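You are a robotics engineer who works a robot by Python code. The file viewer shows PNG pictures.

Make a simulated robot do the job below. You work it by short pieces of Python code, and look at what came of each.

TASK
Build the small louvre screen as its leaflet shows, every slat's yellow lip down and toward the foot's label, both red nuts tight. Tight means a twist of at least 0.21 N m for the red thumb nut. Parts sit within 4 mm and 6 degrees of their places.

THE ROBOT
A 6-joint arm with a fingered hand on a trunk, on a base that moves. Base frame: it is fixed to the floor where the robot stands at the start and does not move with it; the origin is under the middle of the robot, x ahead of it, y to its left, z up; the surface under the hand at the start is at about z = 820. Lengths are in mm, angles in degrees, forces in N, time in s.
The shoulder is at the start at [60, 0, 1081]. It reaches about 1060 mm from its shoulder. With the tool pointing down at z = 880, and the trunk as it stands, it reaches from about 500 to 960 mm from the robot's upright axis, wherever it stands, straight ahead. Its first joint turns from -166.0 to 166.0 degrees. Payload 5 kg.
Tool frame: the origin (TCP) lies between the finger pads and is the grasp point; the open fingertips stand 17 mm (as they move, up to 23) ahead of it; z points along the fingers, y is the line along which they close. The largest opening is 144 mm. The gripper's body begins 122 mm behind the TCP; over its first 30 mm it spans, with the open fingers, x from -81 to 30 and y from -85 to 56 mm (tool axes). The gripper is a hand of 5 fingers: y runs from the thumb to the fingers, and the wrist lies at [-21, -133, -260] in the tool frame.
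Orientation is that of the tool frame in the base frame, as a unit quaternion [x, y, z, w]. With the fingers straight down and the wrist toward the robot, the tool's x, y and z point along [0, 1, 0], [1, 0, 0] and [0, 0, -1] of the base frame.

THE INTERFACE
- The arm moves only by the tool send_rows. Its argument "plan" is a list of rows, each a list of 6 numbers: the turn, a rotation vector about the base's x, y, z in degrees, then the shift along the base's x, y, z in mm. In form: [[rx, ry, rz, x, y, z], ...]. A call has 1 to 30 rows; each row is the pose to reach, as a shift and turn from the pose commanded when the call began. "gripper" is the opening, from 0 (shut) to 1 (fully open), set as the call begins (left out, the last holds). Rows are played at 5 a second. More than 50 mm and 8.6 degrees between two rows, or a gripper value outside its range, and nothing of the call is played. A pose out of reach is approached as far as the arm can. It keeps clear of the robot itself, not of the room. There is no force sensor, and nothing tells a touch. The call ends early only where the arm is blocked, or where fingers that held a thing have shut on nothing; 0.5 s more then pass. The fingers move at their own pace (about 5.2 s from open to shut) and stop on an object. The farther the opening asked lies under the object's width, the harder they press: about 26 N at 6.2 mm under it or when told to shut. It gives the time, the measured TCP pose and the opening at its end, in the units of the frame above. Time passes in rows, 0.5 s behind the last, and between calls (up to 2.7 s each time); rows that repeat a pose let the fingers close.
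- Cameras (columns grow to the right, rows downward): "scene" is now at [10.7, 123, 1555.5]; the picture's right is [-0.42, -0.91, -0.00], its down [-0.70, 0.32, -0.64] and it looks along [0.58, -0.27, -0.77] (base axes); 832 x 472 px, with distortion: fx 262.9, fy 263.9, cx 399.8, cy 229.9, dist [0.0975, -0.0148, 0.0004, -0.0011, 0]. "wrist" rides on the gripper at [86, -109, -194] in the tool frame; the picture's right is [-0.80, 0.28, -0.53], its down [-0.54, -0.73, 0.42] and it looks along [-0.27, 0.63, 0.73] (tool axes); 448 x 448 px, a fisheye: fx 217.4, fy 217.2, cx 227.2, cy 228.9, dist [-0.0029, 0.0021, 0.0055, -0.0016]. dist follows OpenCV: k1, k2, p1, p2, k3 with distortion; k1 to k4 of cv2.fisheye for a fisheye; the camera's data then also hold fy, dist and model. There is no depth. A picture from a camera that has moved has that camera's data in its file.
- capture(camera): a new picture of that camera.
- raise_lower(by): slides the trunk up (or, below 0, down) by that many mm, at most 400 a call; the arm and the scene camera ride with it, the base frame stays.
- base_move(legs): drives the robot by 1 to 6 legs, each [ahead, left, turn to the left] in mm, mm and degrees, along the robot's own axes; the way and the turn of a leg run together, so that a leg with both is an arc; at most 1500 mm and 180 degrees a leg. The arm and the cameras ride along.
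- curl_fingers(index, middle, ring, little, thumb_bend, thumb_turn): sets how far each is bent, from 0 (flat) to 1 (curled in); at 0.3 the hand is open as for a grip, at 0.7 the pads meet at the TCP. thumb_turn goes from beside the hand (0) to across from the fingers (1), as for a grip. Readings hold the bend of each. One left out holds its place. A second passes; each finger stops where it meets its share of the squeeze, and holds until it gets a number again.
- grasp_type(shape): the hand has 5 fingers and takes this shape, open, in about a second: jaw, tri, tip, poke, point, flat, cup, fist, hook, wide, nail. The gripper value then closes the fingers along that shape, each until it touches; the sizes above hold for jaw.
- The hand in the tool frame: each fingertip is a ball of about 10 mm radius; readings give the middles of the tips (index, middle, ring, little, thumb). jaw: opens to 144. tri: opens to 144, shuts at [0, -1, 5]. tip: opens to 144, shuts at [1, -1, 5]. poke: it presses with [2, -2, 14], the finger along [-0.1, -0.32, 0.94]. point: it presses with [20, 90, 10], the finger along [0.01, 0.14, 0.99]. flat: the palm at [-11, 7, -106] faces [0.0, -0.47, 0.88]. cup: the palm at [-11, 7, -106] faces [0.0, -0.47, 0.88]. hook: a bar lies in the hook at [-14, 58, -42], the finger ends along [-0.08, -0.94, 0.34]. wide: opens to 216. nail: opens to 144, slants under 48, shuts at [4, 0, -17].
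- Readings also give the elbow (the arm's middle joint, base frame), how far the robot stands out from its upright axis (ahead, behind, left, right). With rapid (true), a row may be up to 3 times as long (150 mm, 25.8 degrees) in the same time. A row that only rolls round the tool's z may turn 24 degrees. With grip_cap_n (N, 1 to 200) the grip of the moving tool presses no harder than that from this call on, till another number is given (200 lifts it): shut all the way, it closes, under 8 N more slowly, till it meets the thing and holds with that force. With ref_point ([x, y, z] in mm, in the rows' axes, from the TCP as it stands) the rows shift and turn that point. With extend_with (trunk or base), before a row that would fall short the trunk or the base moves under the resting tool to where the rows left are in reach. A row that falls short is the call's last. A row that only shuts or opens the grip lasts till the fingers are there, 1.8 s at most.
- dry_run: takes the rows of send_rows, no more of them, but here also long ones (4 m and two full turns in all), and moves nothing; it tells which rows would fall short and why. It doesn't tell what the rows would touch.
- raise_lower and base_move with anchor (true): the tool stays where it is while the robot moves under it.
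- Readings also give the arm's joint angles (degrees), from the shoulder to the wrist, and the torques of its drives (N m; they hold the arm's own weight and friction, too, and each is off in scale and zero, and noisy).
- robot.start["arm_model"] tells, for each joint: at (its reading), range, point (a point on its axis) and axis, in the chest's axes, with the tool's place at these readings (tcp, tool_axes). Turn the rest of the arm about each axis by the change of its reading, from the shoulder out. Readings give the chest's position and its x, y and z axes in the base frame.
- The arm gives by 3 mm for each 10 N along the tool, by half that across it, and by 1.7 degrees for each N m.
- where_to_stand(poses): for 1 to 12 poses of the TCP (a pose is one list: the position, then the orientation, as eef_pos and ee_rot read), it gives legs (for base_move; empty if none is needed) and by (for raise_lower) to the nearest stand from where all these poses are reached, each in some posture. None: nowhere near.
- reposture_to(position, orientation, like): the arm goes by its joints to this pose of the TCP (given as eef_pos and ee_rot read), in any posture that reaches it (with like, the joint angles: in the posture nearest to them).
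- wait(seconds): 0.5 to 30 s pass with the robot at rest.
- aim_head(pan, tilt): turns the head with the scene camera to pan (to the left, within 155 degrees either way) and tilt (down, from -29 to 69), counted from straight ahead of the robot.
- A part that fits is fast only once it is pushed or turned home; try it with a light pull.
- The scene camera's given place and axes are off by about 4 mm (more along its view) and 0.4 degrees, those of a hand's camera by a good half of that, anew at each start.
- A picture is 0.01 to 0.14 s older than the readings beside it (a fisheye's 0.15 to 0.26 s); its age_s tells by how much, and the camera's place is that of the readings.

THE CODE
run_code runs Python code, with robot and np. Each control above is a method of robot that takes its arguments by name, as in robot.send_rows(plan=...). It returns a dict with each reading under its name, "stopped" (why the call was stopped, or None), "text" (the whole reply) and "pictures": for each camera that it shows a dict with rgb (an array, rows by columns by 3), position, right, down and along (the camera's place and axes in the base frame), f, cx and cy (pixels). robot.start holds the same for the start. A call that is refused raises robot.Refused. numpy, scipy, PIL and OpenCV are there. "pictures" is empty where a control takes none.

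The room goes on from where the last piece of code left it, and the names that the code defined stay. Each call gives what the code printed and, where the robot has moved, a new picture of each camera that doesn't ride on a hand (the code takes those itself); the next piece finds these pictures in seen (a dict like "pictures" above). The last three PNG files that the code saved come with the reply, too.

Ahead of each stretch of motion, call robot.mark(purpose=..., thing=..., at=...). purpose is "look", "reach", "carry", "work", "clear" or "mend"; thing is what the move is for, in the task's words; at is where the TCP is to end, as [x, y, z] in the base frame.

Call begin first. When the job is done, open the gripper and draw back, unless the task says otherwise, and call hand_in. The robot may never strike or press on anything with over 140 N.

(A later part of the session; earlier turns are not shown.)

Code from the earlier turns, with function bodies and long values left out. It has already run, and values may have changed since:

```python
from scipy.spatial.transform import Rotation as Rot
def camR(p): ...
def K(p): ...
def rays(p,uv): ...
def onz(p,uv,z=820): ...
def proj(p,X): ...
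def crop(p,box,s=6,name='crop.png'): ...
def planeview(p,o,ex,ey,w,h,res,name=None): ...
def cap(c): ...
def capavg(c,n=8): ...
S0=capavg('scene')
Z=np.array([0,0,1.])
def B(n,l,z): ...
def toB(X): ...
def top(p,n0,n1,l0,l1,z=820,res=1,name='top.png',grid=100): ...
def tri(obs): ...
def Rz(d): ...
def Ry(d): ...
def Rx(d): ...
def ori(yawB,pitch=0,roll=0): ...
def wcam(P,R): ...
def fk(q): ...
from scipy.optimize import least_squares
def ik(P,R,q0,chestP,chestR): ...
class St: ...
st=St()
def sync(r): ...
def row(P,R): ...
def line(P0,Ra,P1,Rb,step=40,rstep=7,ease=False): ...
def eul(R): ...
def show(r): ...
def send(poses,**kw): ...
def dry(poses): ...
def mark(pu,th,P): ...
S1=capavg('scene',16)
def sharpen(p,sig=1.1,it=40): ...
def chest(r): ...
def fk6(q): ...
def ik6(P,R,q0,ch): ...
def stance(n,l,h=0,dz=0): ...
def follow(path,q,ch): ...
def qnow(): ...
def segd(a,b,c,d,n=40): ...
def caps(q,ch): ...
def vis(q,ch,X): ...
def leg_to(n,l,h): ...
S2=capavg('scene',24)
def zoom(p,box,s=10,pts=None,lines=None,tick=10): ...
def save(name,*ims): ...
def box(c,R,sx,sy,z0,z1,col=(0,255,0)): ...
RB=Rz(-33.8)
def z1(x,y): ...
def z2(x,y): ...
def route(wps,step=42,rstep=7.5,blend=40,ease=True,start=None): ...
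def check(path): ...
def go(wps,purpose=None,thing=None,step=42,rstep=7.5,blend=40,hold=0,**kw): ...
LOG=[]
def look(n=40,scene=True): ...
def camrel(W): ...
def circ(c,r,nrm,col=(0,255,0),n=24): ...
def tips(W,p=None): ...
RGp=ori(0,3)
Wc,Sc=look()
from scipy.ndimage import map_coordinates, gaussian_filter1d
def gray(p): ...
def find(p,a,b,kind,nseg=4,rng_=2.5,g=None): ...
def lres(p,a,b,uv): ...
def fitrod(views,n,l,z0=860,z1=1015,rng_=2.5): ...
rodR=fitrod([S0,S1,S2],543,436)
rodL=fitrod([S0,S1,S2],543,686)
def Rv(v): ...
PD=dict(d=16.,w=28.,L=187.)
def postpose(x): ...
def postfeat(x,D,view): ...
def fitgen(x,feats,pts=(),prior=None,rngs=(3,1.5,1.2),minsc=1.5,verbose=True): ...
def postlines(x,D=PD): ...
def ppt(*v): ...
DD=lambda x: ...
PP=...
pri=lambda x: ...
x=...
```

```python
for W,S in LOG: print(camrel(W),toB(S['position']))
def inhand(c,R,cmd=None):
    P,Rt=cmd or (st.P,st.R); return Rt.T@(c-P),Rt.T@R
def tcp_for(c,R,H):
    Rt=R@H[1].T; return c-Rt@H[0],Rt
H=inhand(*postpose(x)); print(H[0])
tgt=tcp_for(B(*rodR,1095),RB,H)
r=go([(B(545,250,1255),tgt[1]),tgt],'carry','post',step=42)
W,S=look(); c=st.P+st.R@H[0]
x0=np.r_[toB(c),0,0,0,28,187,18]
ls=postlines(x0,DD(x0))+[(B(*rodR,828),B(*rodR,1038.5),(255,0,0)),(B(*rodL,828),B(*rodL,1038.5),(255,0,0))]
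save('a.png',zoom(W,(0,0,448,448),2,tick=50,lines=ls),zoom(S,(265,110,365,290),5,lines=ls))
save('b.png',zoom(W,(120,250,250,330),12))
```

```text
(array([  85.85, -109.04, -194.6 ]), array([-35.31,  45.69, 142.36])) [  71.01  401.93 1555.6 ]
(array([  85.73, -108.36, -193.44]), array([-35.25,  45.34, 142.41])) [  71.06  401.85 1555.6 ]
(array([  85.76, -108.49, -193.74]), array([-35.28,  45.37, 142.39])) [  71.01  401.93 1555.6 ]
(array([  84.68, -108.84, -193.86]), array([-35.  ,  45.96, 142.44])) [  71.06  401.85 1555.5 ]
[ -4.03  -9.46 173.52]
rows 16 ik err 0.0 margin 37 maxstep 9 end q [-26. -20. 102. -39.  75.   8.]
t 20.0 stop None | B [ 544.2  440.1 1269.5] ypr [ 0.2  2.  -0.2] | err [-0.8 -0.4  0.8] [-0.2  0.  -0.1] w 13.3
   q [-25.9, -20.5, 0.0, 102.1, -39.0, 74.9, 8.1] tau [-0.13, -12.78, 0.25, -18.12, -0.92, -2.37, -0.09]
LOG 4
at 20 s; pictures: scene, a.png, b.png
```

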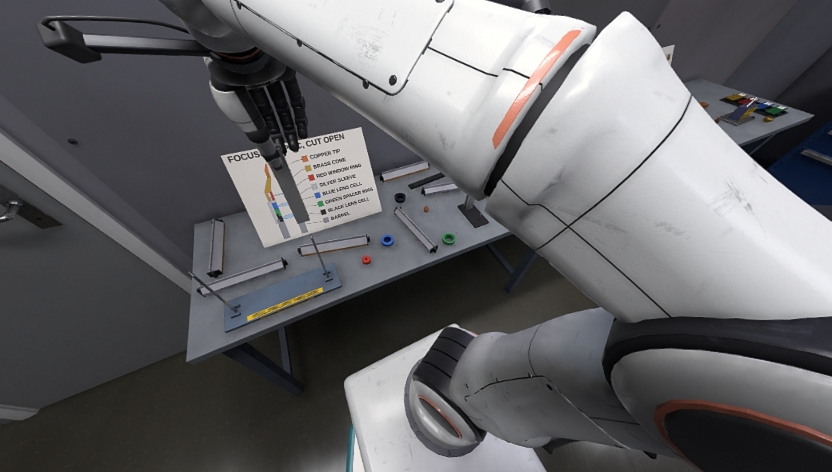

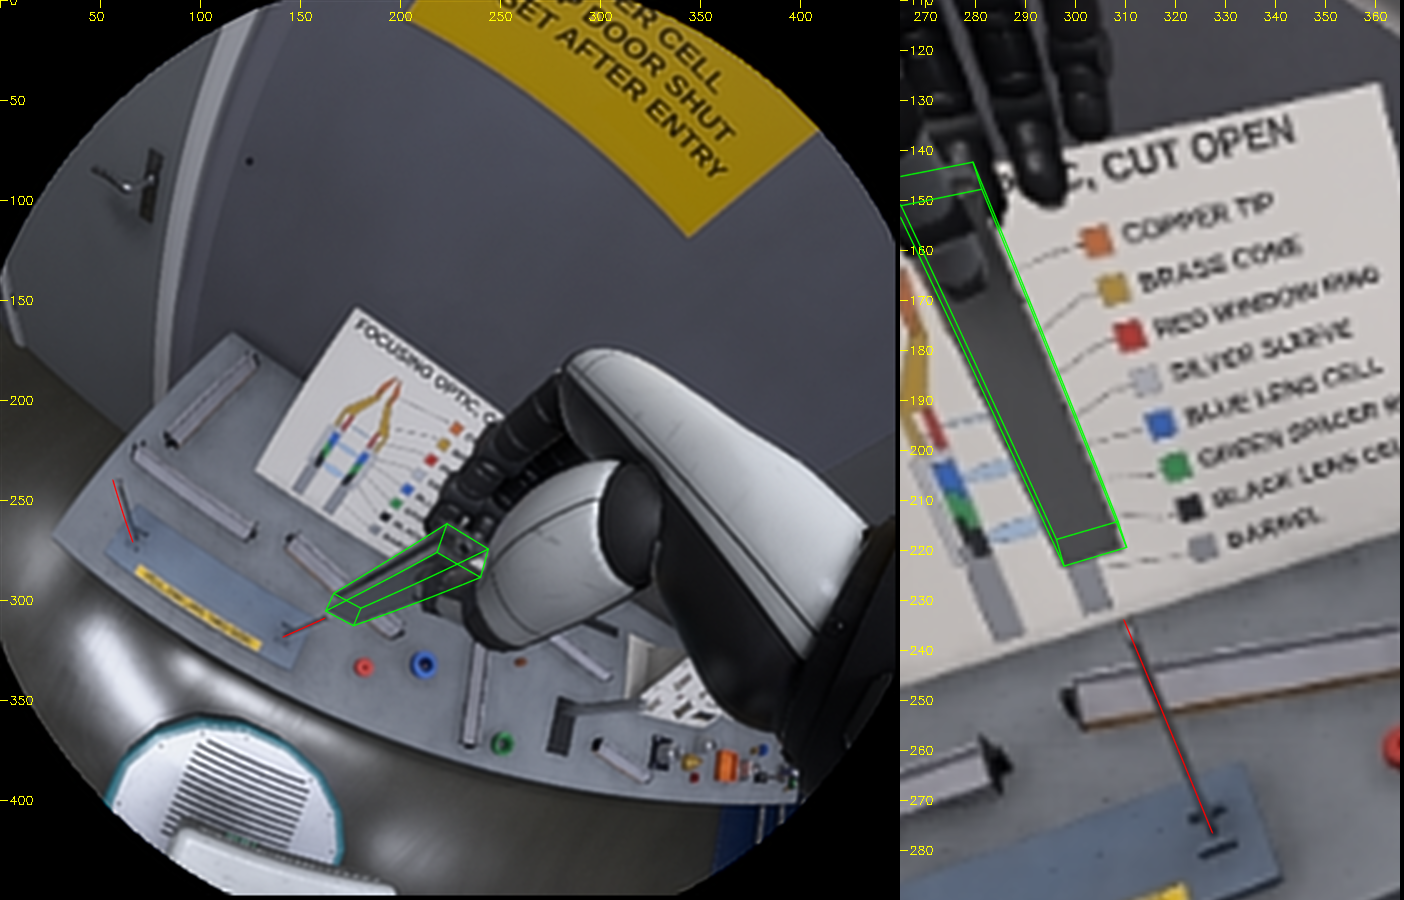

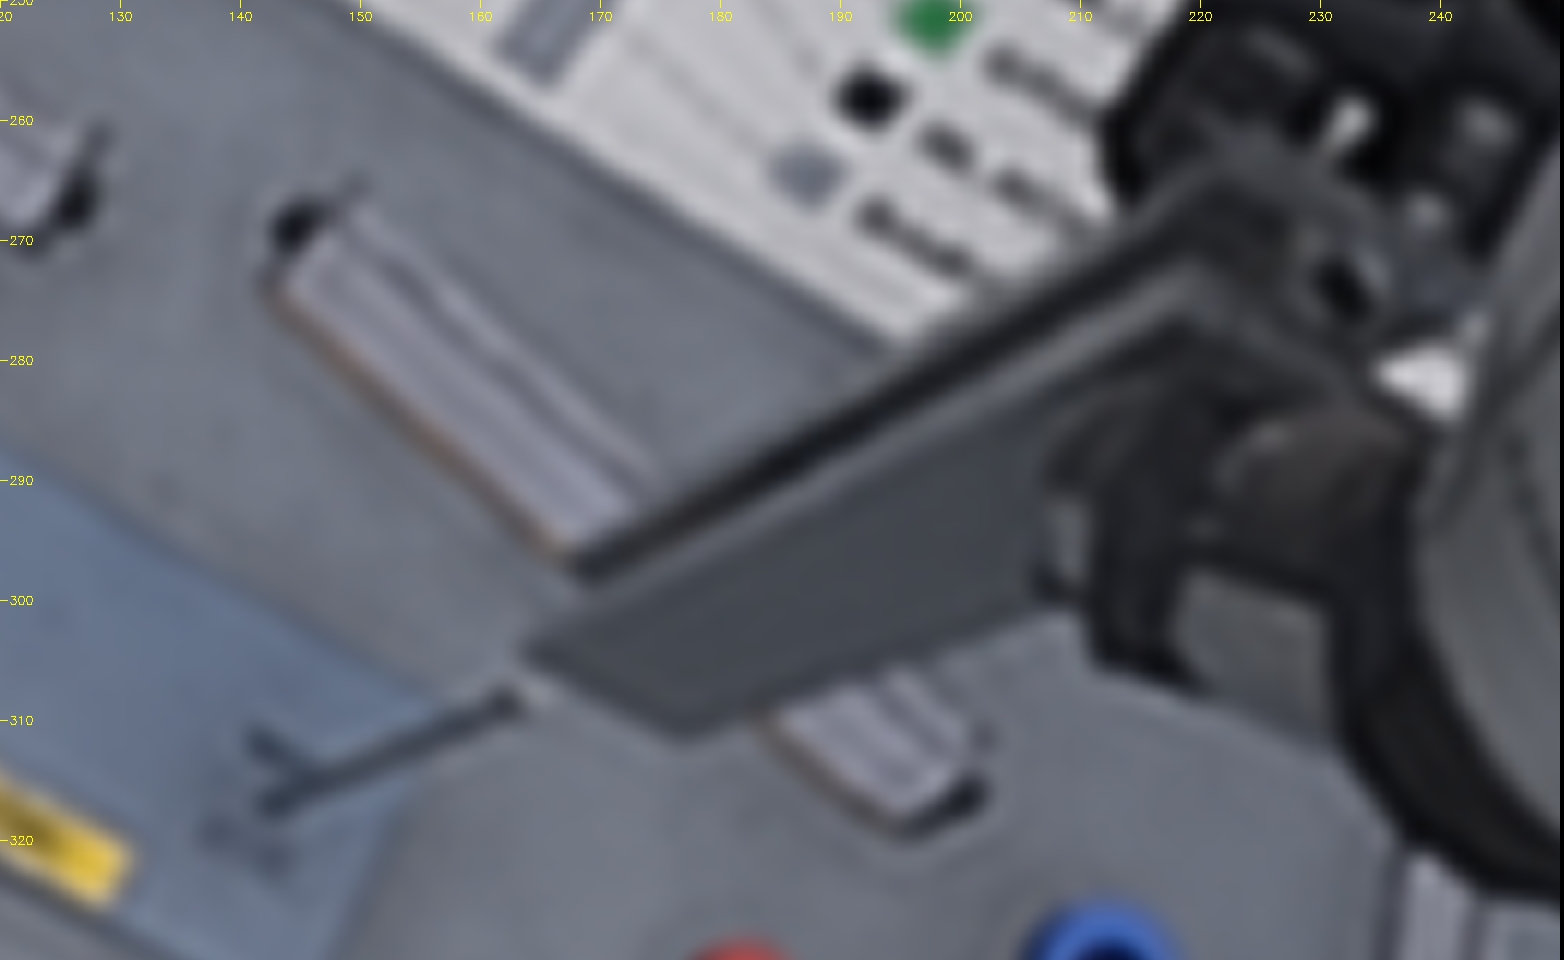

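```python
def silfeat(x,D,p,z0=5,z1=120):
    c,R=postpose(x); d,w=D['d']/2,D['w']/2; f=lambda *v: c+R@np.array(v)
    sg=1 if (R.T@(p['position']-c))[1]<0 else -1
    return [(f(-d,sg*w,z0),f(-d,sg*w,z1),'edge',6),(f(d,-sg*w,z0),f(d,-sg*w,z1),'edge',6)]
def lat(p,c):
    v=c-p['position']; v[2]=0; v/=np.linalg.norm(v); return np.cross(Z,v)
def offs(p,a,b,kind,ns=6,rg=2):
    """sideways offset in mm (to the left of the view) of an image line from the 3D segment a-b"""
    e=lat(p,a); o=[]
    for u,sc in find(p,a,b,kind,ns,rg):
        r0=lres(p,a,b,[u])[0]; r1=lres(p,a+e,b+e,[u])[0]; o.append(r0/(r0-r1))
    return np.array(o)
def report(W,S,x0,rod):
    for nm,p in (('wrist',W),('scene',S)):
        print(nm,'left dir',toB(lat(p,B(*rod,1000))))
        print('  rod',offs(p,B(*rod,860),B(*rod,1015),'dip'))
        for a,b,k,ns in (postfeat(x0,DD(x0),'w')[:2] if nm=='wrist' else silfeat(x0,DD(x0),p)): print('  post',k,offs(p,a,b,k,ns))
report(W,S,x0,rodR)
rr=fitrod([W,S],*rodR)
pri=lambda x:np.array([(x[2]-x0[2])*.5,(x[7]-187)*.3,(x[6]-28)*.5,x[5]*.05,(x[8]-18)*.5])
xw=fitgen(x0,[(W,lambda x:postfeat(x,DD(x),'w'))],pts=[(W,ppt(0,0,1),(232.1,273.9),1)],prior=pri,rngs=(1.5,1.2),verbose=2)
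print('rod top by wrist',toB(onz(W,(162.6,308.6),1037)),'rod foot',toB(onz(W,(142.3,317),828)),'cleats',toB(onz(W,[(140.6,320.5)],830)))
```

```text
wrist left dir [0.62 0.78 0.  ]
  rod [1.16 1.42 0.84 0.63 0.63 0.32]
  post dip [2.11 1.01 0.6  0.6  0.48 0.4 ]
  post edge [0.54 0.54 0.28 0.28]
scene left dir [-0.07  1.    0.  ]
  rod [-0.22 -0.18 -0.38 -0.16  0.03 -0.1 ]
  post edge [1.48 1.48 1.76 1.7  1.73 1.91]
  post edge [1.58 1.48 1.75 1.68 1.9  1.85]
[543.04 436.43] [-0.17 -0.23 -0.02  0.04  0.06  0.21  0.01  0.02  0.06 -0.01 -0.08 -0.01]
fit [ 542.51  436.83 1095.02    0.21    0.12   -0.73   28.17  186.98   18.21] 
 sd [0.28 0.33 0.3  0.15 0.17 1.32 0.29 0.5  0.35]
[[-0.7, -0.1, 0.1, 0.0, 0.1, 0.1], [0.0, -0.0, 0.2, 0.1], [-0.0, -0.0], [0.1, 0.5], [0.0, -0.0, 0.1, -0.0, 0.1]]
rod top by wrist [[ 542.95  435.69 1037.  ]] rod foot [[546.69 435.1  828.  ]] cleats [[534.64 435.53 830.  ]]
at 20 s; pictures: none, as the robot has not moved
```

```python
r=go([(st.P+B(1.2,-1.5,-50),st.R)],'carry','post',step=20)
W,S=look(); x0=np.r_[rodR,1045,0,0,0,28,187,18]
report(W,S,x0,rodR)
ls=postlines(x0,DD(x0))+[(B(*rodR,828),B(*rodR,1038.5),(255,0,0))]
save('a.png',zoom(W,(130,280,200,330),12),zoom(S,(290,205,335,255),12),zoom(S,(290,205,335,255),12,lines=ls))
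```

```text
rows 4 ik err 0.0 margin 37 maxstep 3 end q [-25. -22. 110. -37.  67.  13.]
t 21.3 stop None | B [ 545.8  438.5 1219.6] ypr [ 0.1  2.2 -0. ] | err [-0.5 -0.5  0.9] [-0.  -0.2 -0.1] w 13.0
   q [-25.5, -21.9, 0.0, 110.2, -37.3, 66.8, 12.8] tau [-1.03, -12.52, 0.18, -18.5, -1.08, -2.39, 0.0]
LOG 5
wrist left dir [0.62 0.79 0.  ]
  rod [ 0.48  0.71  0.38  0.34 -0.32 -0.79]
  post dip [ 0.77 -0.02 -0.27 -0.5  -0.67 -1.14]
  post edge [ 0.43  0.43  0.31 -0.09]
scene left dir [-0.07  1.    0.  ]
  rod [-0.6  -0.19 -0.61 -0.23 -0.02 -0.24]
  post edge [0.75 0.47 0.28 0.25 0.05 0.06]
  post edge [1.13 1.21 0.84 0.96 0.69 0.78]
at 21 s; pictures: scene, a.png
```

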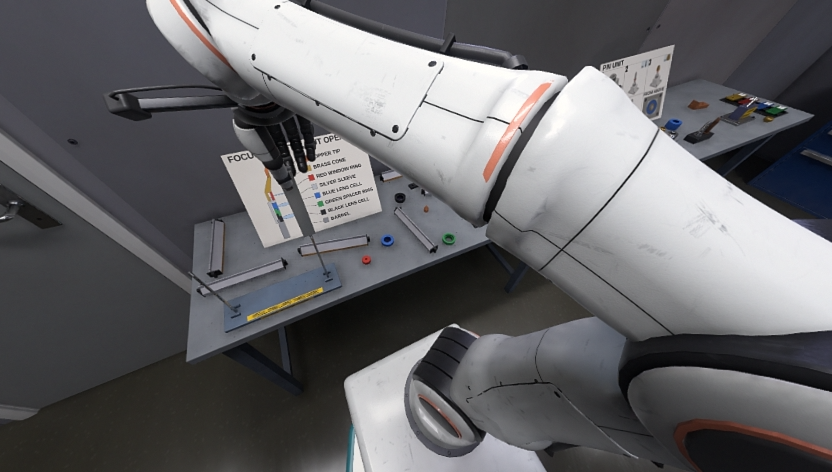

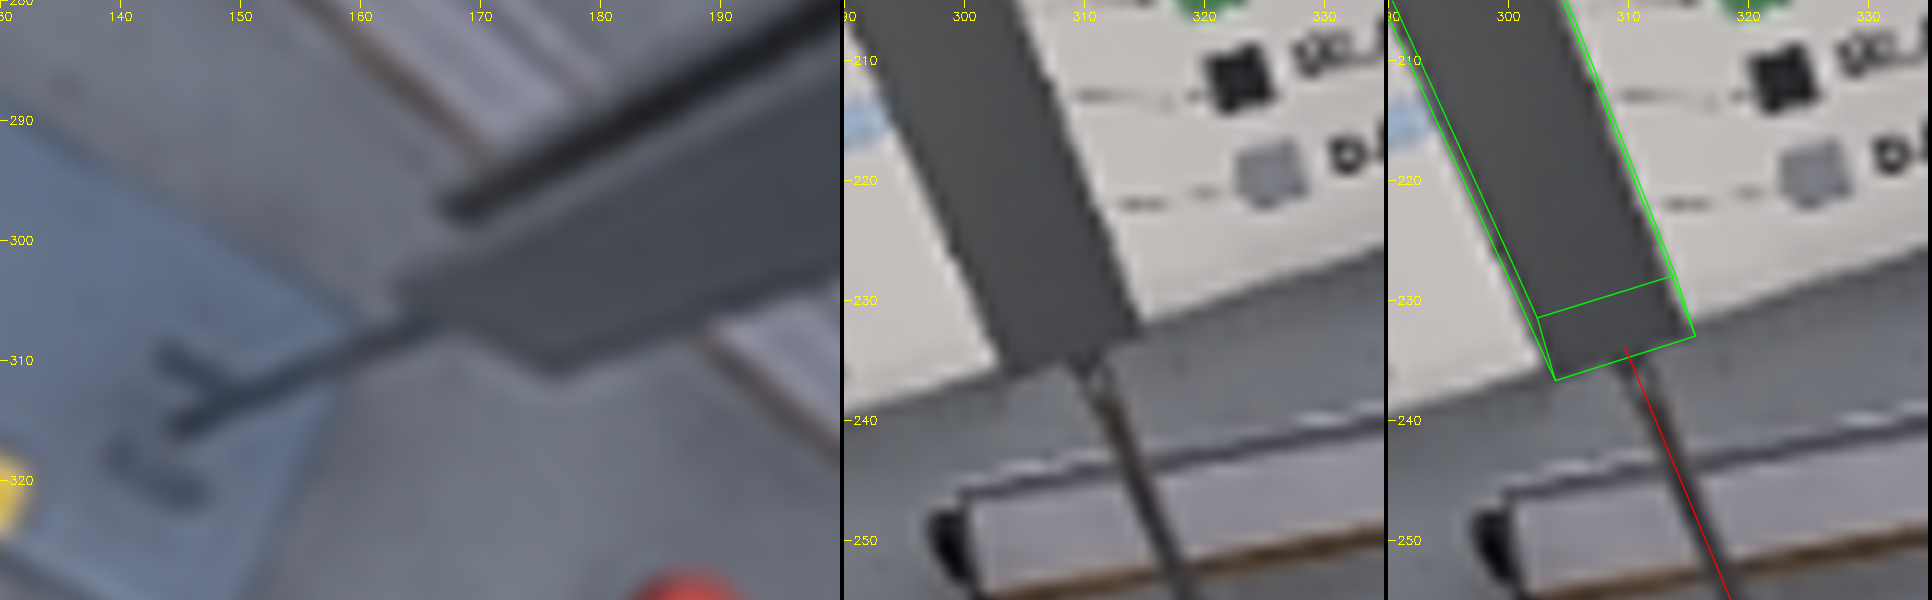

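```python
Wp=W
P=st.P+B(.2,-1.0,0)
mark('carry','post',P-22*Z)
r=send([(P-dz*Z,st.R) for dz in (2,5,9,14,22)])
W,S=look(); x0[2]-=22
report(W,S,x0,rodR); print(r['fingertips'])
save('a.png',zoom(Wp,(130,245,260,330),7),zoom(W,(130,245,260,330),7)); save('b.png',zoom(S,(270,160,345,290),6))
```

```text
t 22.5 stop None | B [ 545.9  438.5 1197.6] ypr [ 0.2  1.9 -0.1] | err [-0.5  0.5  0.9] [-0.1  0.1 -0.1] w 12.6
   q [-25.4, -22.2, 0.0, 113.5, -36.7, 63.4, 14.9] tau [-0.58, -12.46, 0.28, -18.8, -1.02, -2.38, 0.03]
LOG 6
wrist left dir [0.62 0.79 0.  ]
  rod [ 2.22  1.77  1.23  0.99  0.38 -0.01]
  post dip [ 0.82  0.02 -0.1  -0.34 -0.52 -0.88]
  post edge [0.39 0.18 0.21 0.12]
scene left dir [-0.07  1.    0.  ]
  rod [-0.64 -0.07 -0.19 -0.09  0.05 -0.1 ]
  post edge [-0.25 -0.23 -0.03 -0.3  -0.71 -0.9 ]
  post edge [ 0.14 -0.07  0.03 -0.2  -0.15 -0.54]
[[9.2, 14.9, 6.0], [-16.0, 15.9, 5.9], [-39.3, 10.7, -0.2], [-61.3, 13.5, -16.8], [-0.2, -20.0, 4.1]]
at 23 s; pictures: scene, a.png, b.png
```

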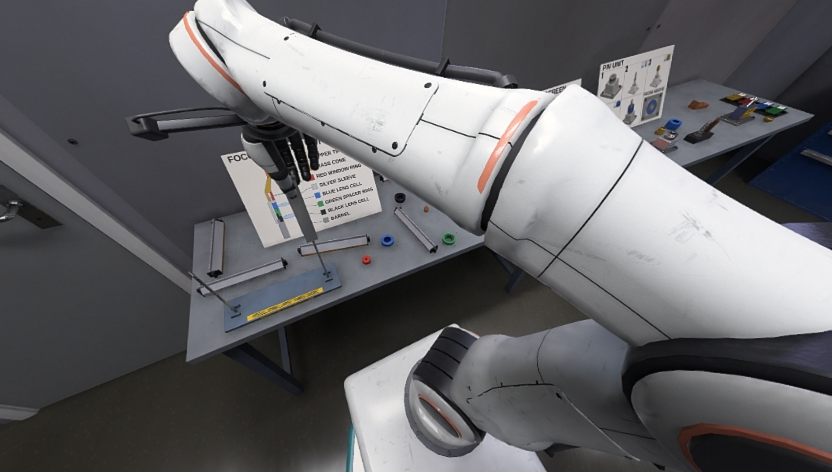

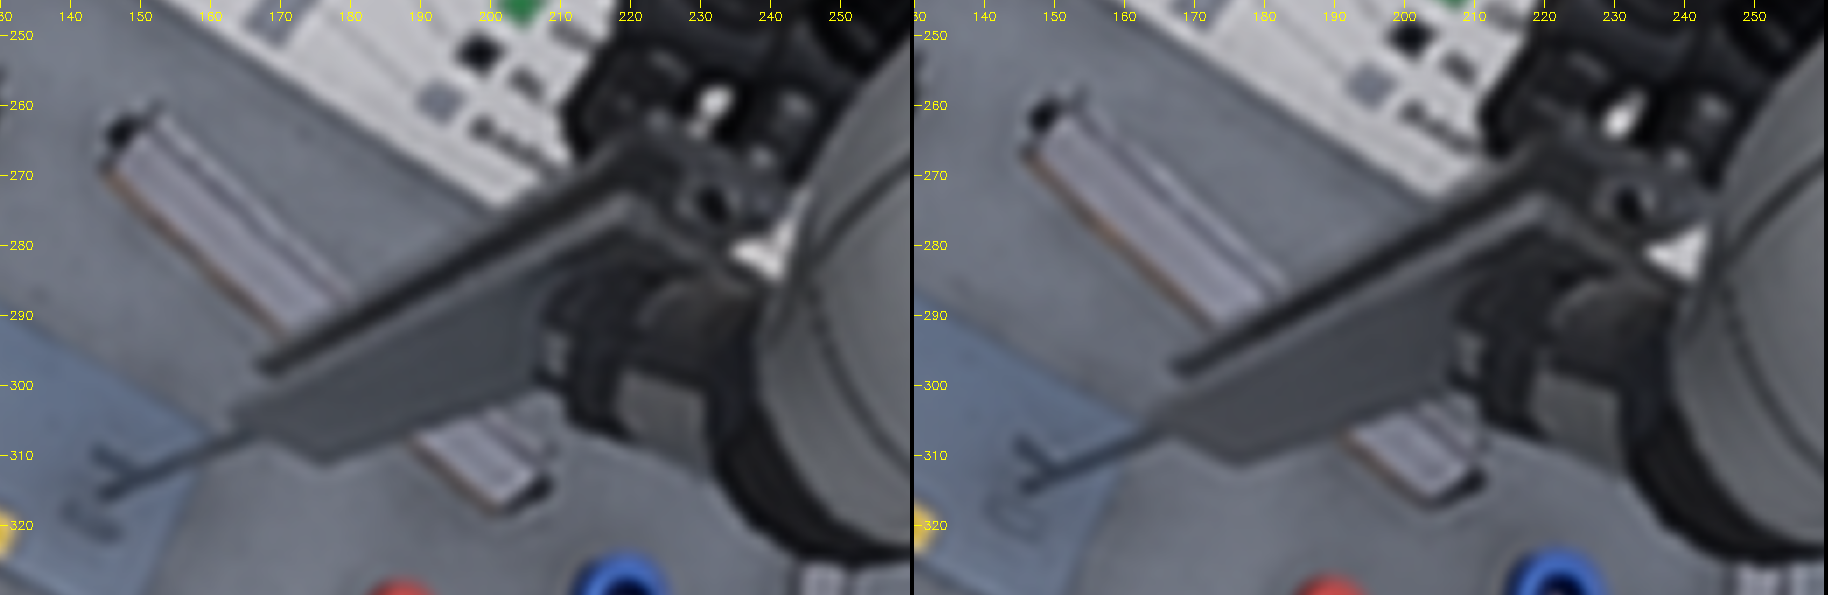

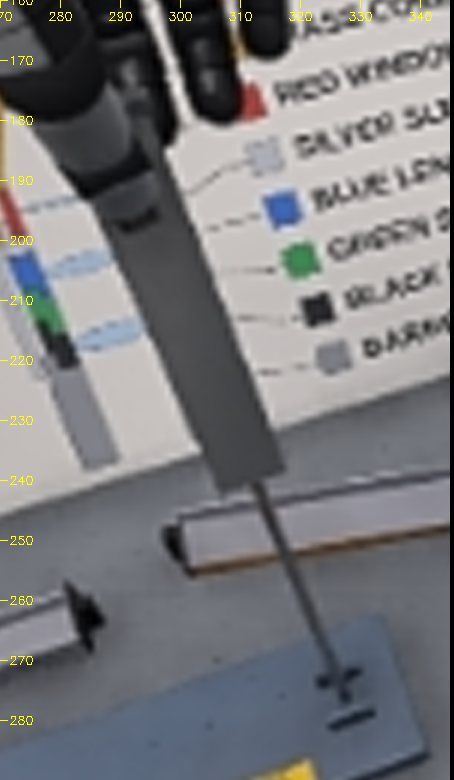

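```python
P=st.P.copy(); zs=[1180,1155,1125,1095,1065,1040,1022,1011,1005,1001]
mark('carry','post',[P[0],P[1],1001])
r=send([(np.array([P[0],P[1],z]),st.R) for z in zs])
W,S=look(); x0[2]=828
ls=postlines(x0,DD(x0))+[(B(*rodR,1015),B(*rodR,1038.5),(255,0,0))]
save('a.png',zoom(W,(130,235,270,330),7),zoom(W,(130,235,270,330),7,lines=ls)); save('b.png',zoom(S,(285,210,355,300),9),zoom(W,(0,0,448,448),2,tick=50))
```

```text
t 24.8 stop None | B [ 544.5  438.5 1005. ] ypr [ 0.3  1.9 -0. ] | err [-2.   0.5  4. ] [-0.   0.1  0. ] w 13.0
   q [-25.4, -16.2, 0.0, 136.3, -43.3, 32.7, 43.6] tau [0.35, -9.9, 0.03, -14.37, -1.06, -1.44, -0.05]
LOG 7
at 25 s; pictures: scene, a.png, b.png
```

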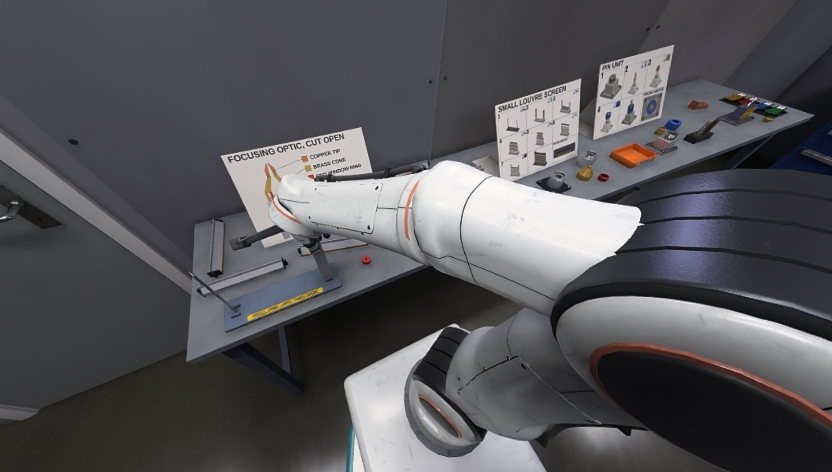

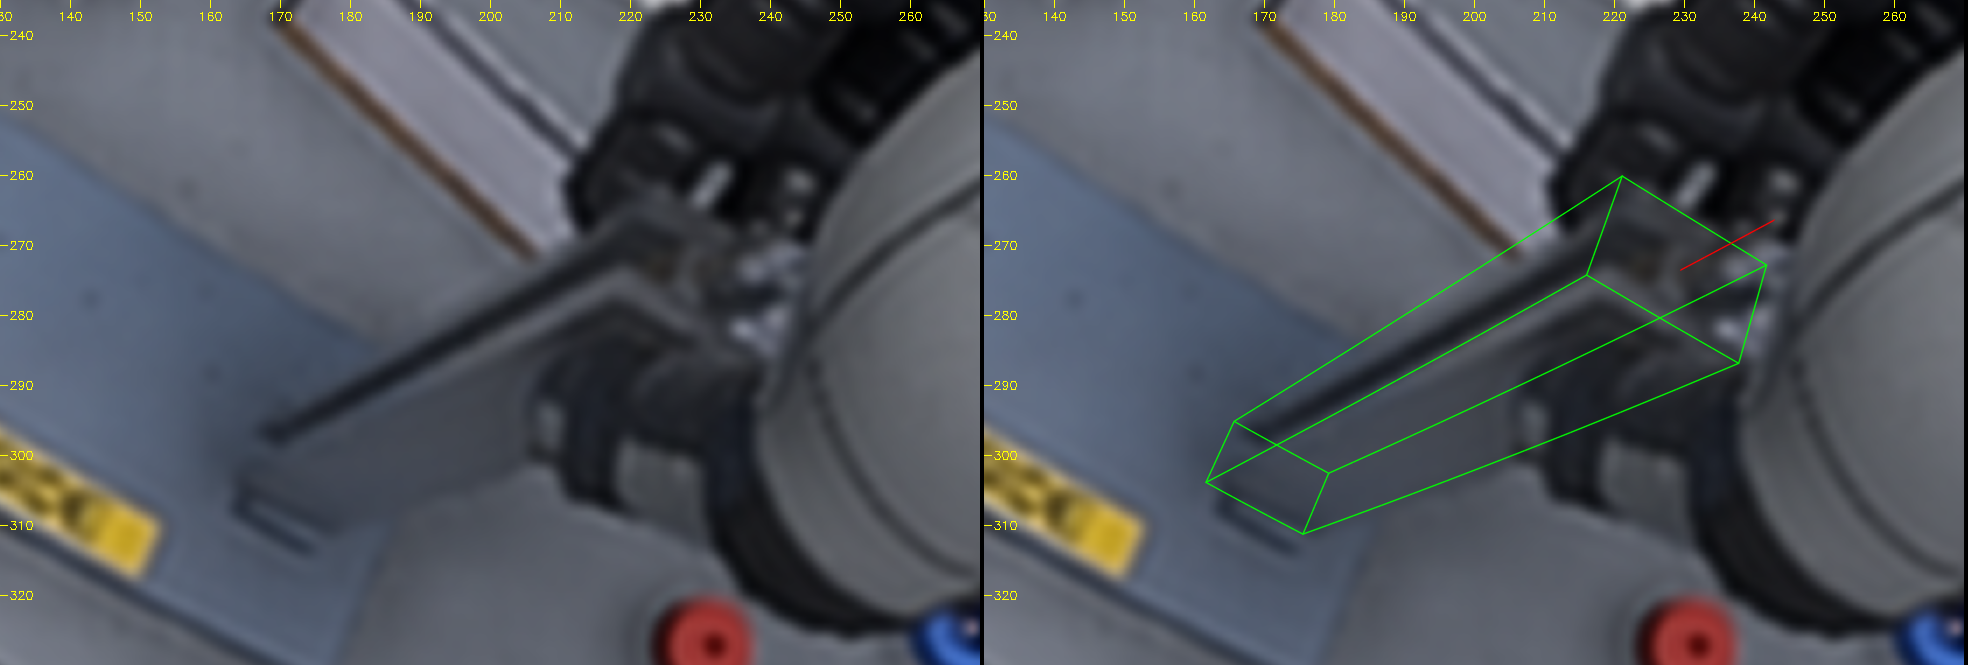

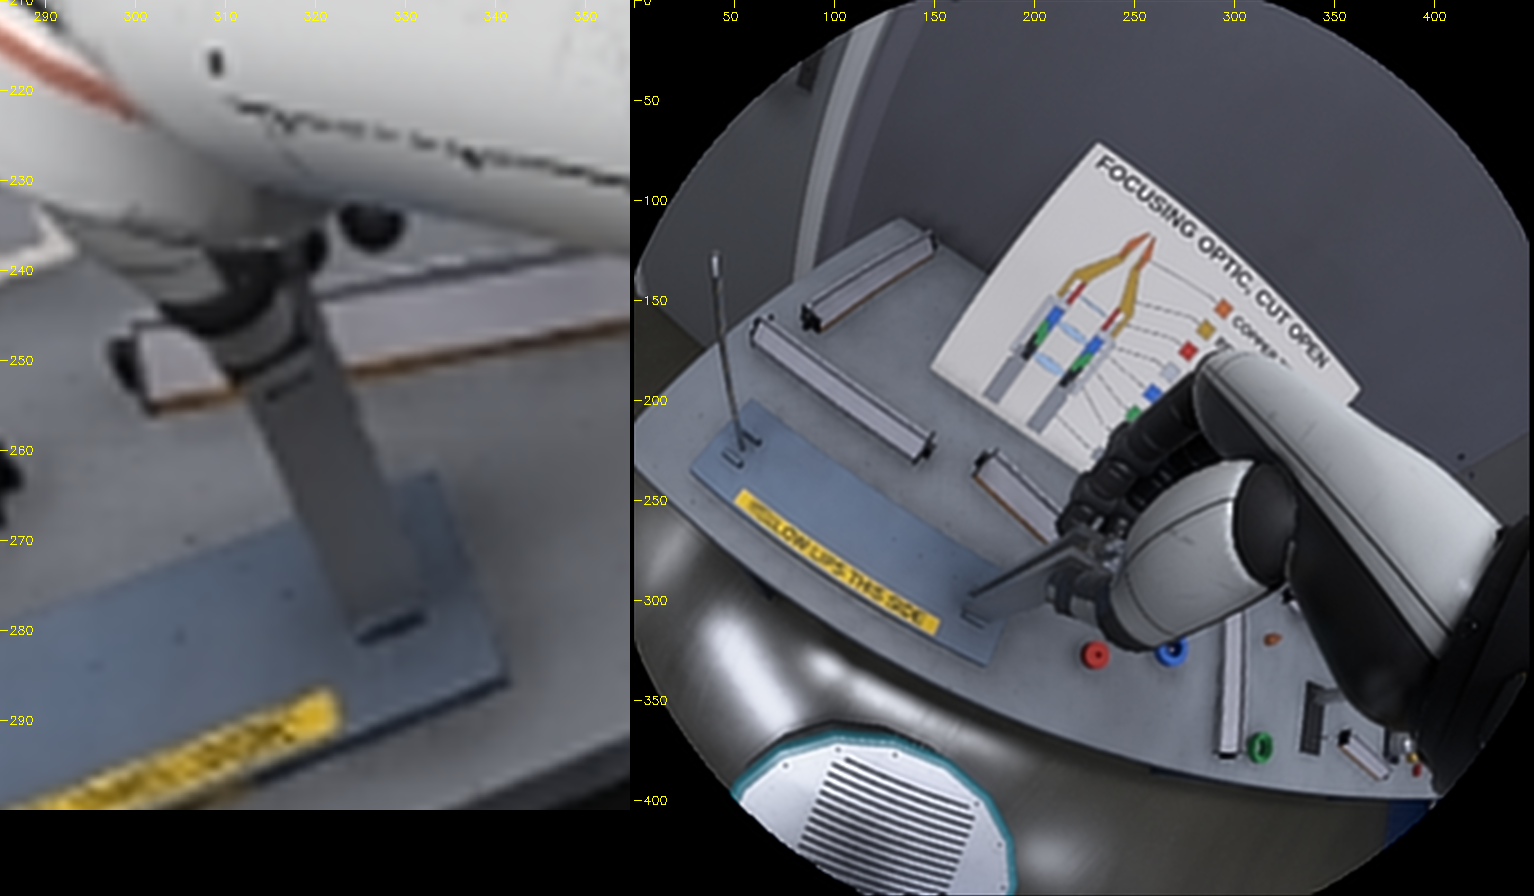

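```python
cmdR=st.P.copy(); H1=H; WpostR=W
mark('clear','post',st.P+80*Z)
P=st.P+3*Z
r=send([(P,st.R)]*3,gripper=38/144)
r=go([(P+85*Z,st.R),(B(600,0,1085),RGp),(B(618.5,-124.1,1050),RGp)],'reach','post',step=42,blend=25)
W,S=look()
xr=np.r_[rodR,830,0,0,0,28,187,18]; xf=np.r_[617.4,-128.6,825,0,0,0,28,187,18]
save('a.png',zoom(W,(140,235,260,330),8,lines=postlines(xf,DD(xf))+tips(W)),zoom(S,(295,225,350,295),11,lines=postlines(xr,DD(xr))))
save('b.png',zoom(W,(140,235,260,330),8),zoom(S,(295,225,350,295),11))
```

```text
t 25.9 stop None | B [ 546.8  438.5 1004.7] ypr [ 0.3  2.1 -0.1] | err [0.3 0.4 0.7] [-0.1 -0.1  0. ] w 36.0
   q [-25.4, -16.2, 0.0, 136.2, -43.4, 32.7, 43.6] tau [-0.39, -12.99, 0.37, -16.34, -0.84, -1.59, -0.12]
rows 17 ik err 0.0 margin 13 maxstep 13 end q [ 51.  19.  91.  25.  58. -87.]
t 30.3 stop None | B [ 618.  -123.7 1049. ] ypr [0.  3.  0.1] | err [-0.5  0.4 -1. ] [ 0.1 -0.   0. ] w 40.0
   q [50.7, 18.7, 0.0, 90.9, 24.7, 58.4, -87.0] tau [-0.24, -28.65, 0.07, -16.98, 1.94, 0.0, -0.07]
LOG 8
at 30 s; pictures: scene, a.png, b.png
```

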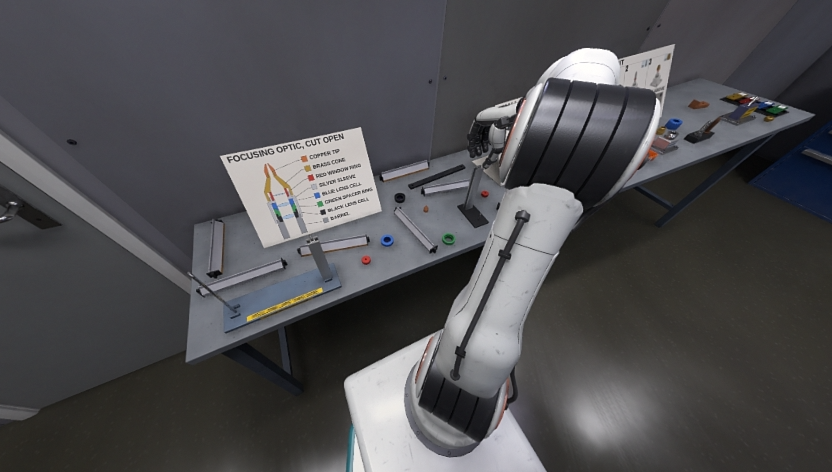

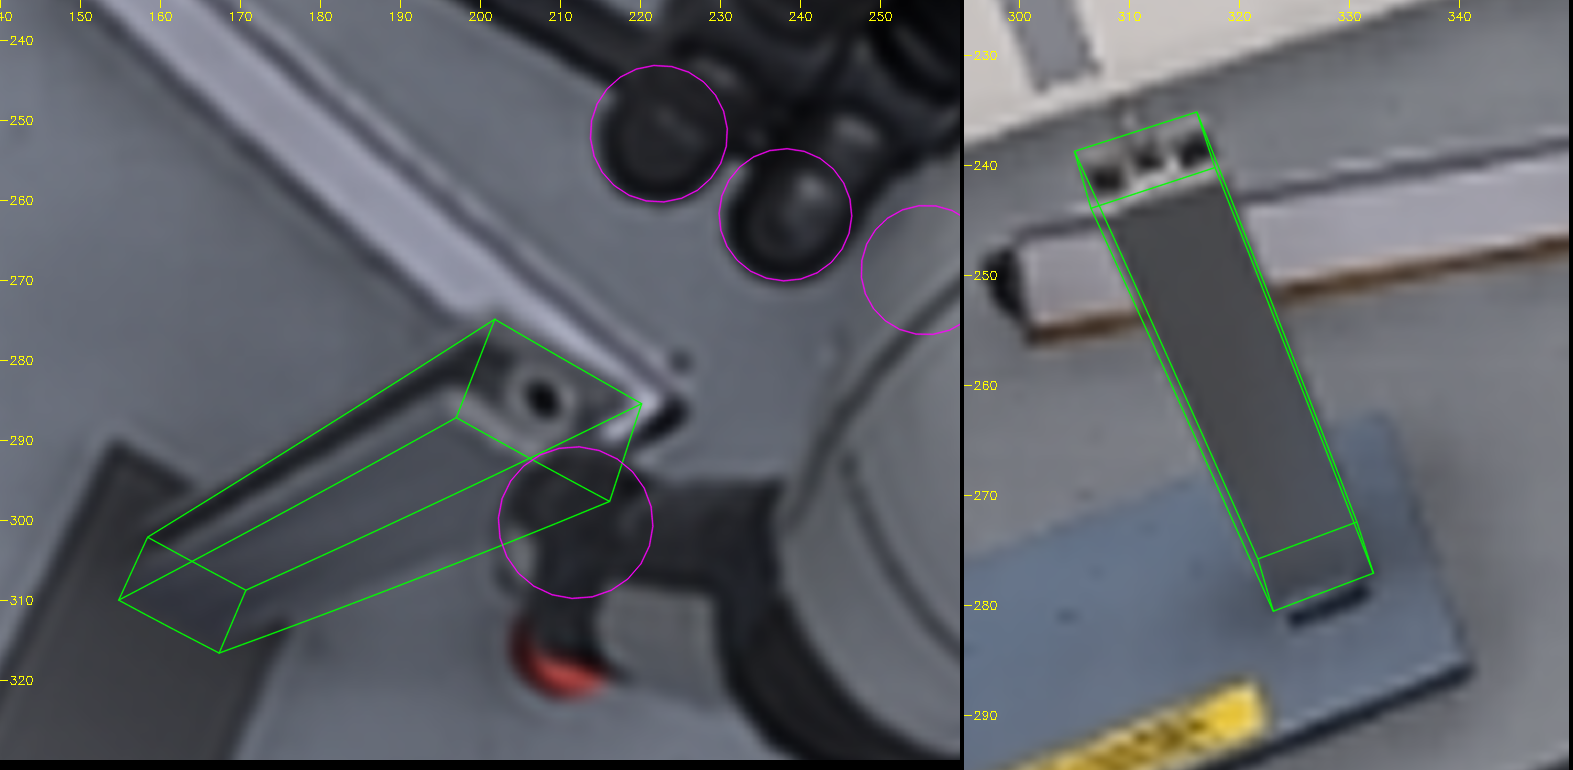

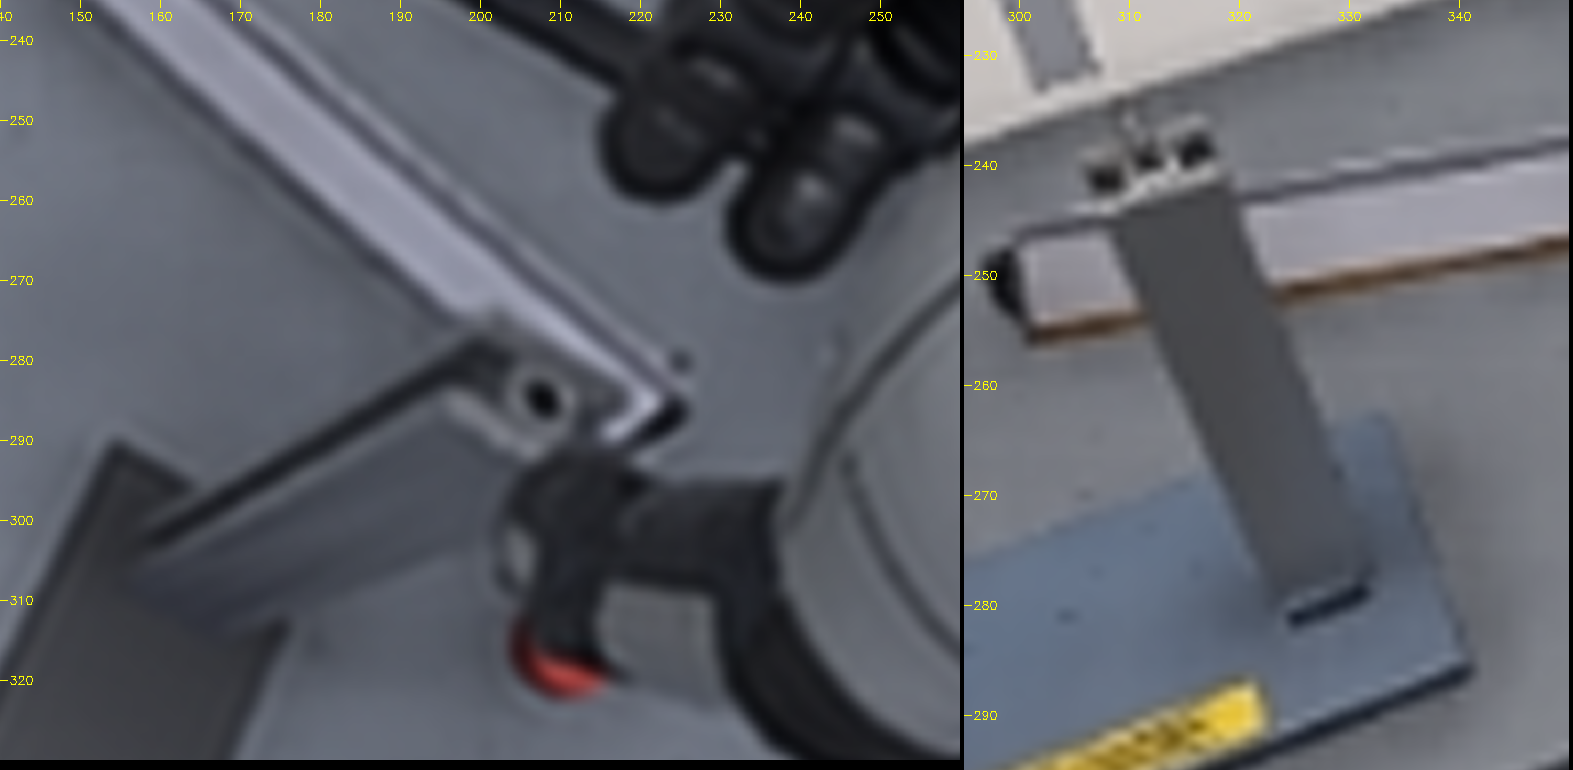

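```python
b=toB(onz(W,(207.8,284.9),1012))[0]; print(b)
PG=B(b[0]+1.8,b[1]+4.2,999)
r=go([(PG,RGp)],'reach','post',step=20)
r=send([(st.P,st.R)],gripper=0.0); assert 10<r['width']<18
tgt=tcp_for(B(rodL[0]+1.4,rodL[1]-2.5,1095),RB,H1)
r=go([(PG+110*Z,RGp),(B(560,330,1265),tgt[1]),tgt],'carry','post',step=40,blend=35)
W,S=look(); x0=np.r_[rodL,1095,0,0,0,28,187,18]
ls=postlines(x0,DD(x0))+[(B(*rodL,830),B(*rodL,1038.5),(255,0,0))]
save('a.png',zoom(W,(120,250,250,330),7,lines=ls),zoom(S,(50,150,260,330),4,lines=ls))
save('b.png',zoom(W,(120,250,250,330),12))
```

```text
[ 618.3  -126.55 1012.  ]
rows 4 ik err 0.0 margin 52 maxstep 2 end q [ 50.  21.  95.  30.  53. -91.]
t 32.1 stop None | B [ 619.2 -123.2  999.1] ypr [0.  3.  0.1] | err [-0.9 -0.8  0.1] [ 0.1 -0.   0. ] w 40.0
   q [50.5, 21.0, 0.0, 94.9, 30.2, 52.7, -91.0] tau [-0.25, -28.85, 0.41, -16.21, 1.78, 0.23, 0.0]
t 34.0 stop None | B [ 619.2 -123.4  998.9] ypr [ 0.   3.1 -0.1] | err [-0.9 -1.  -0.1] [-0.1 -0.1  0. ] w 14.6
   q [50.5, 21.0, 0.0, 94.9, 30.3, 52.6, -91.0] tau [-0.55, -29.22, 0.43, -15.99, 1.9, 0.2, -0.05]
rows 25 ik err 0.0 margin 39 maxstep 8 end q [-54.   7.  75. -58.  89.  29.]
t 40.1 stop None | B [ 546.5  691.5 1270.3] ypr [0.  2.2 0.1] | err [0.6 1.2 1.6] [ 0.1 -0.1 -0.2] w 13.1
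   q [-53.7, 6.4, 0.0, 75.3, -58.1, 89.2, 29.6] tau [-0.91, -23.48, 0.15, -17.64, -1.95, -2.03, -0.03]
LOG 9
at 40 s; pictures: scene, a.png, b.png
```

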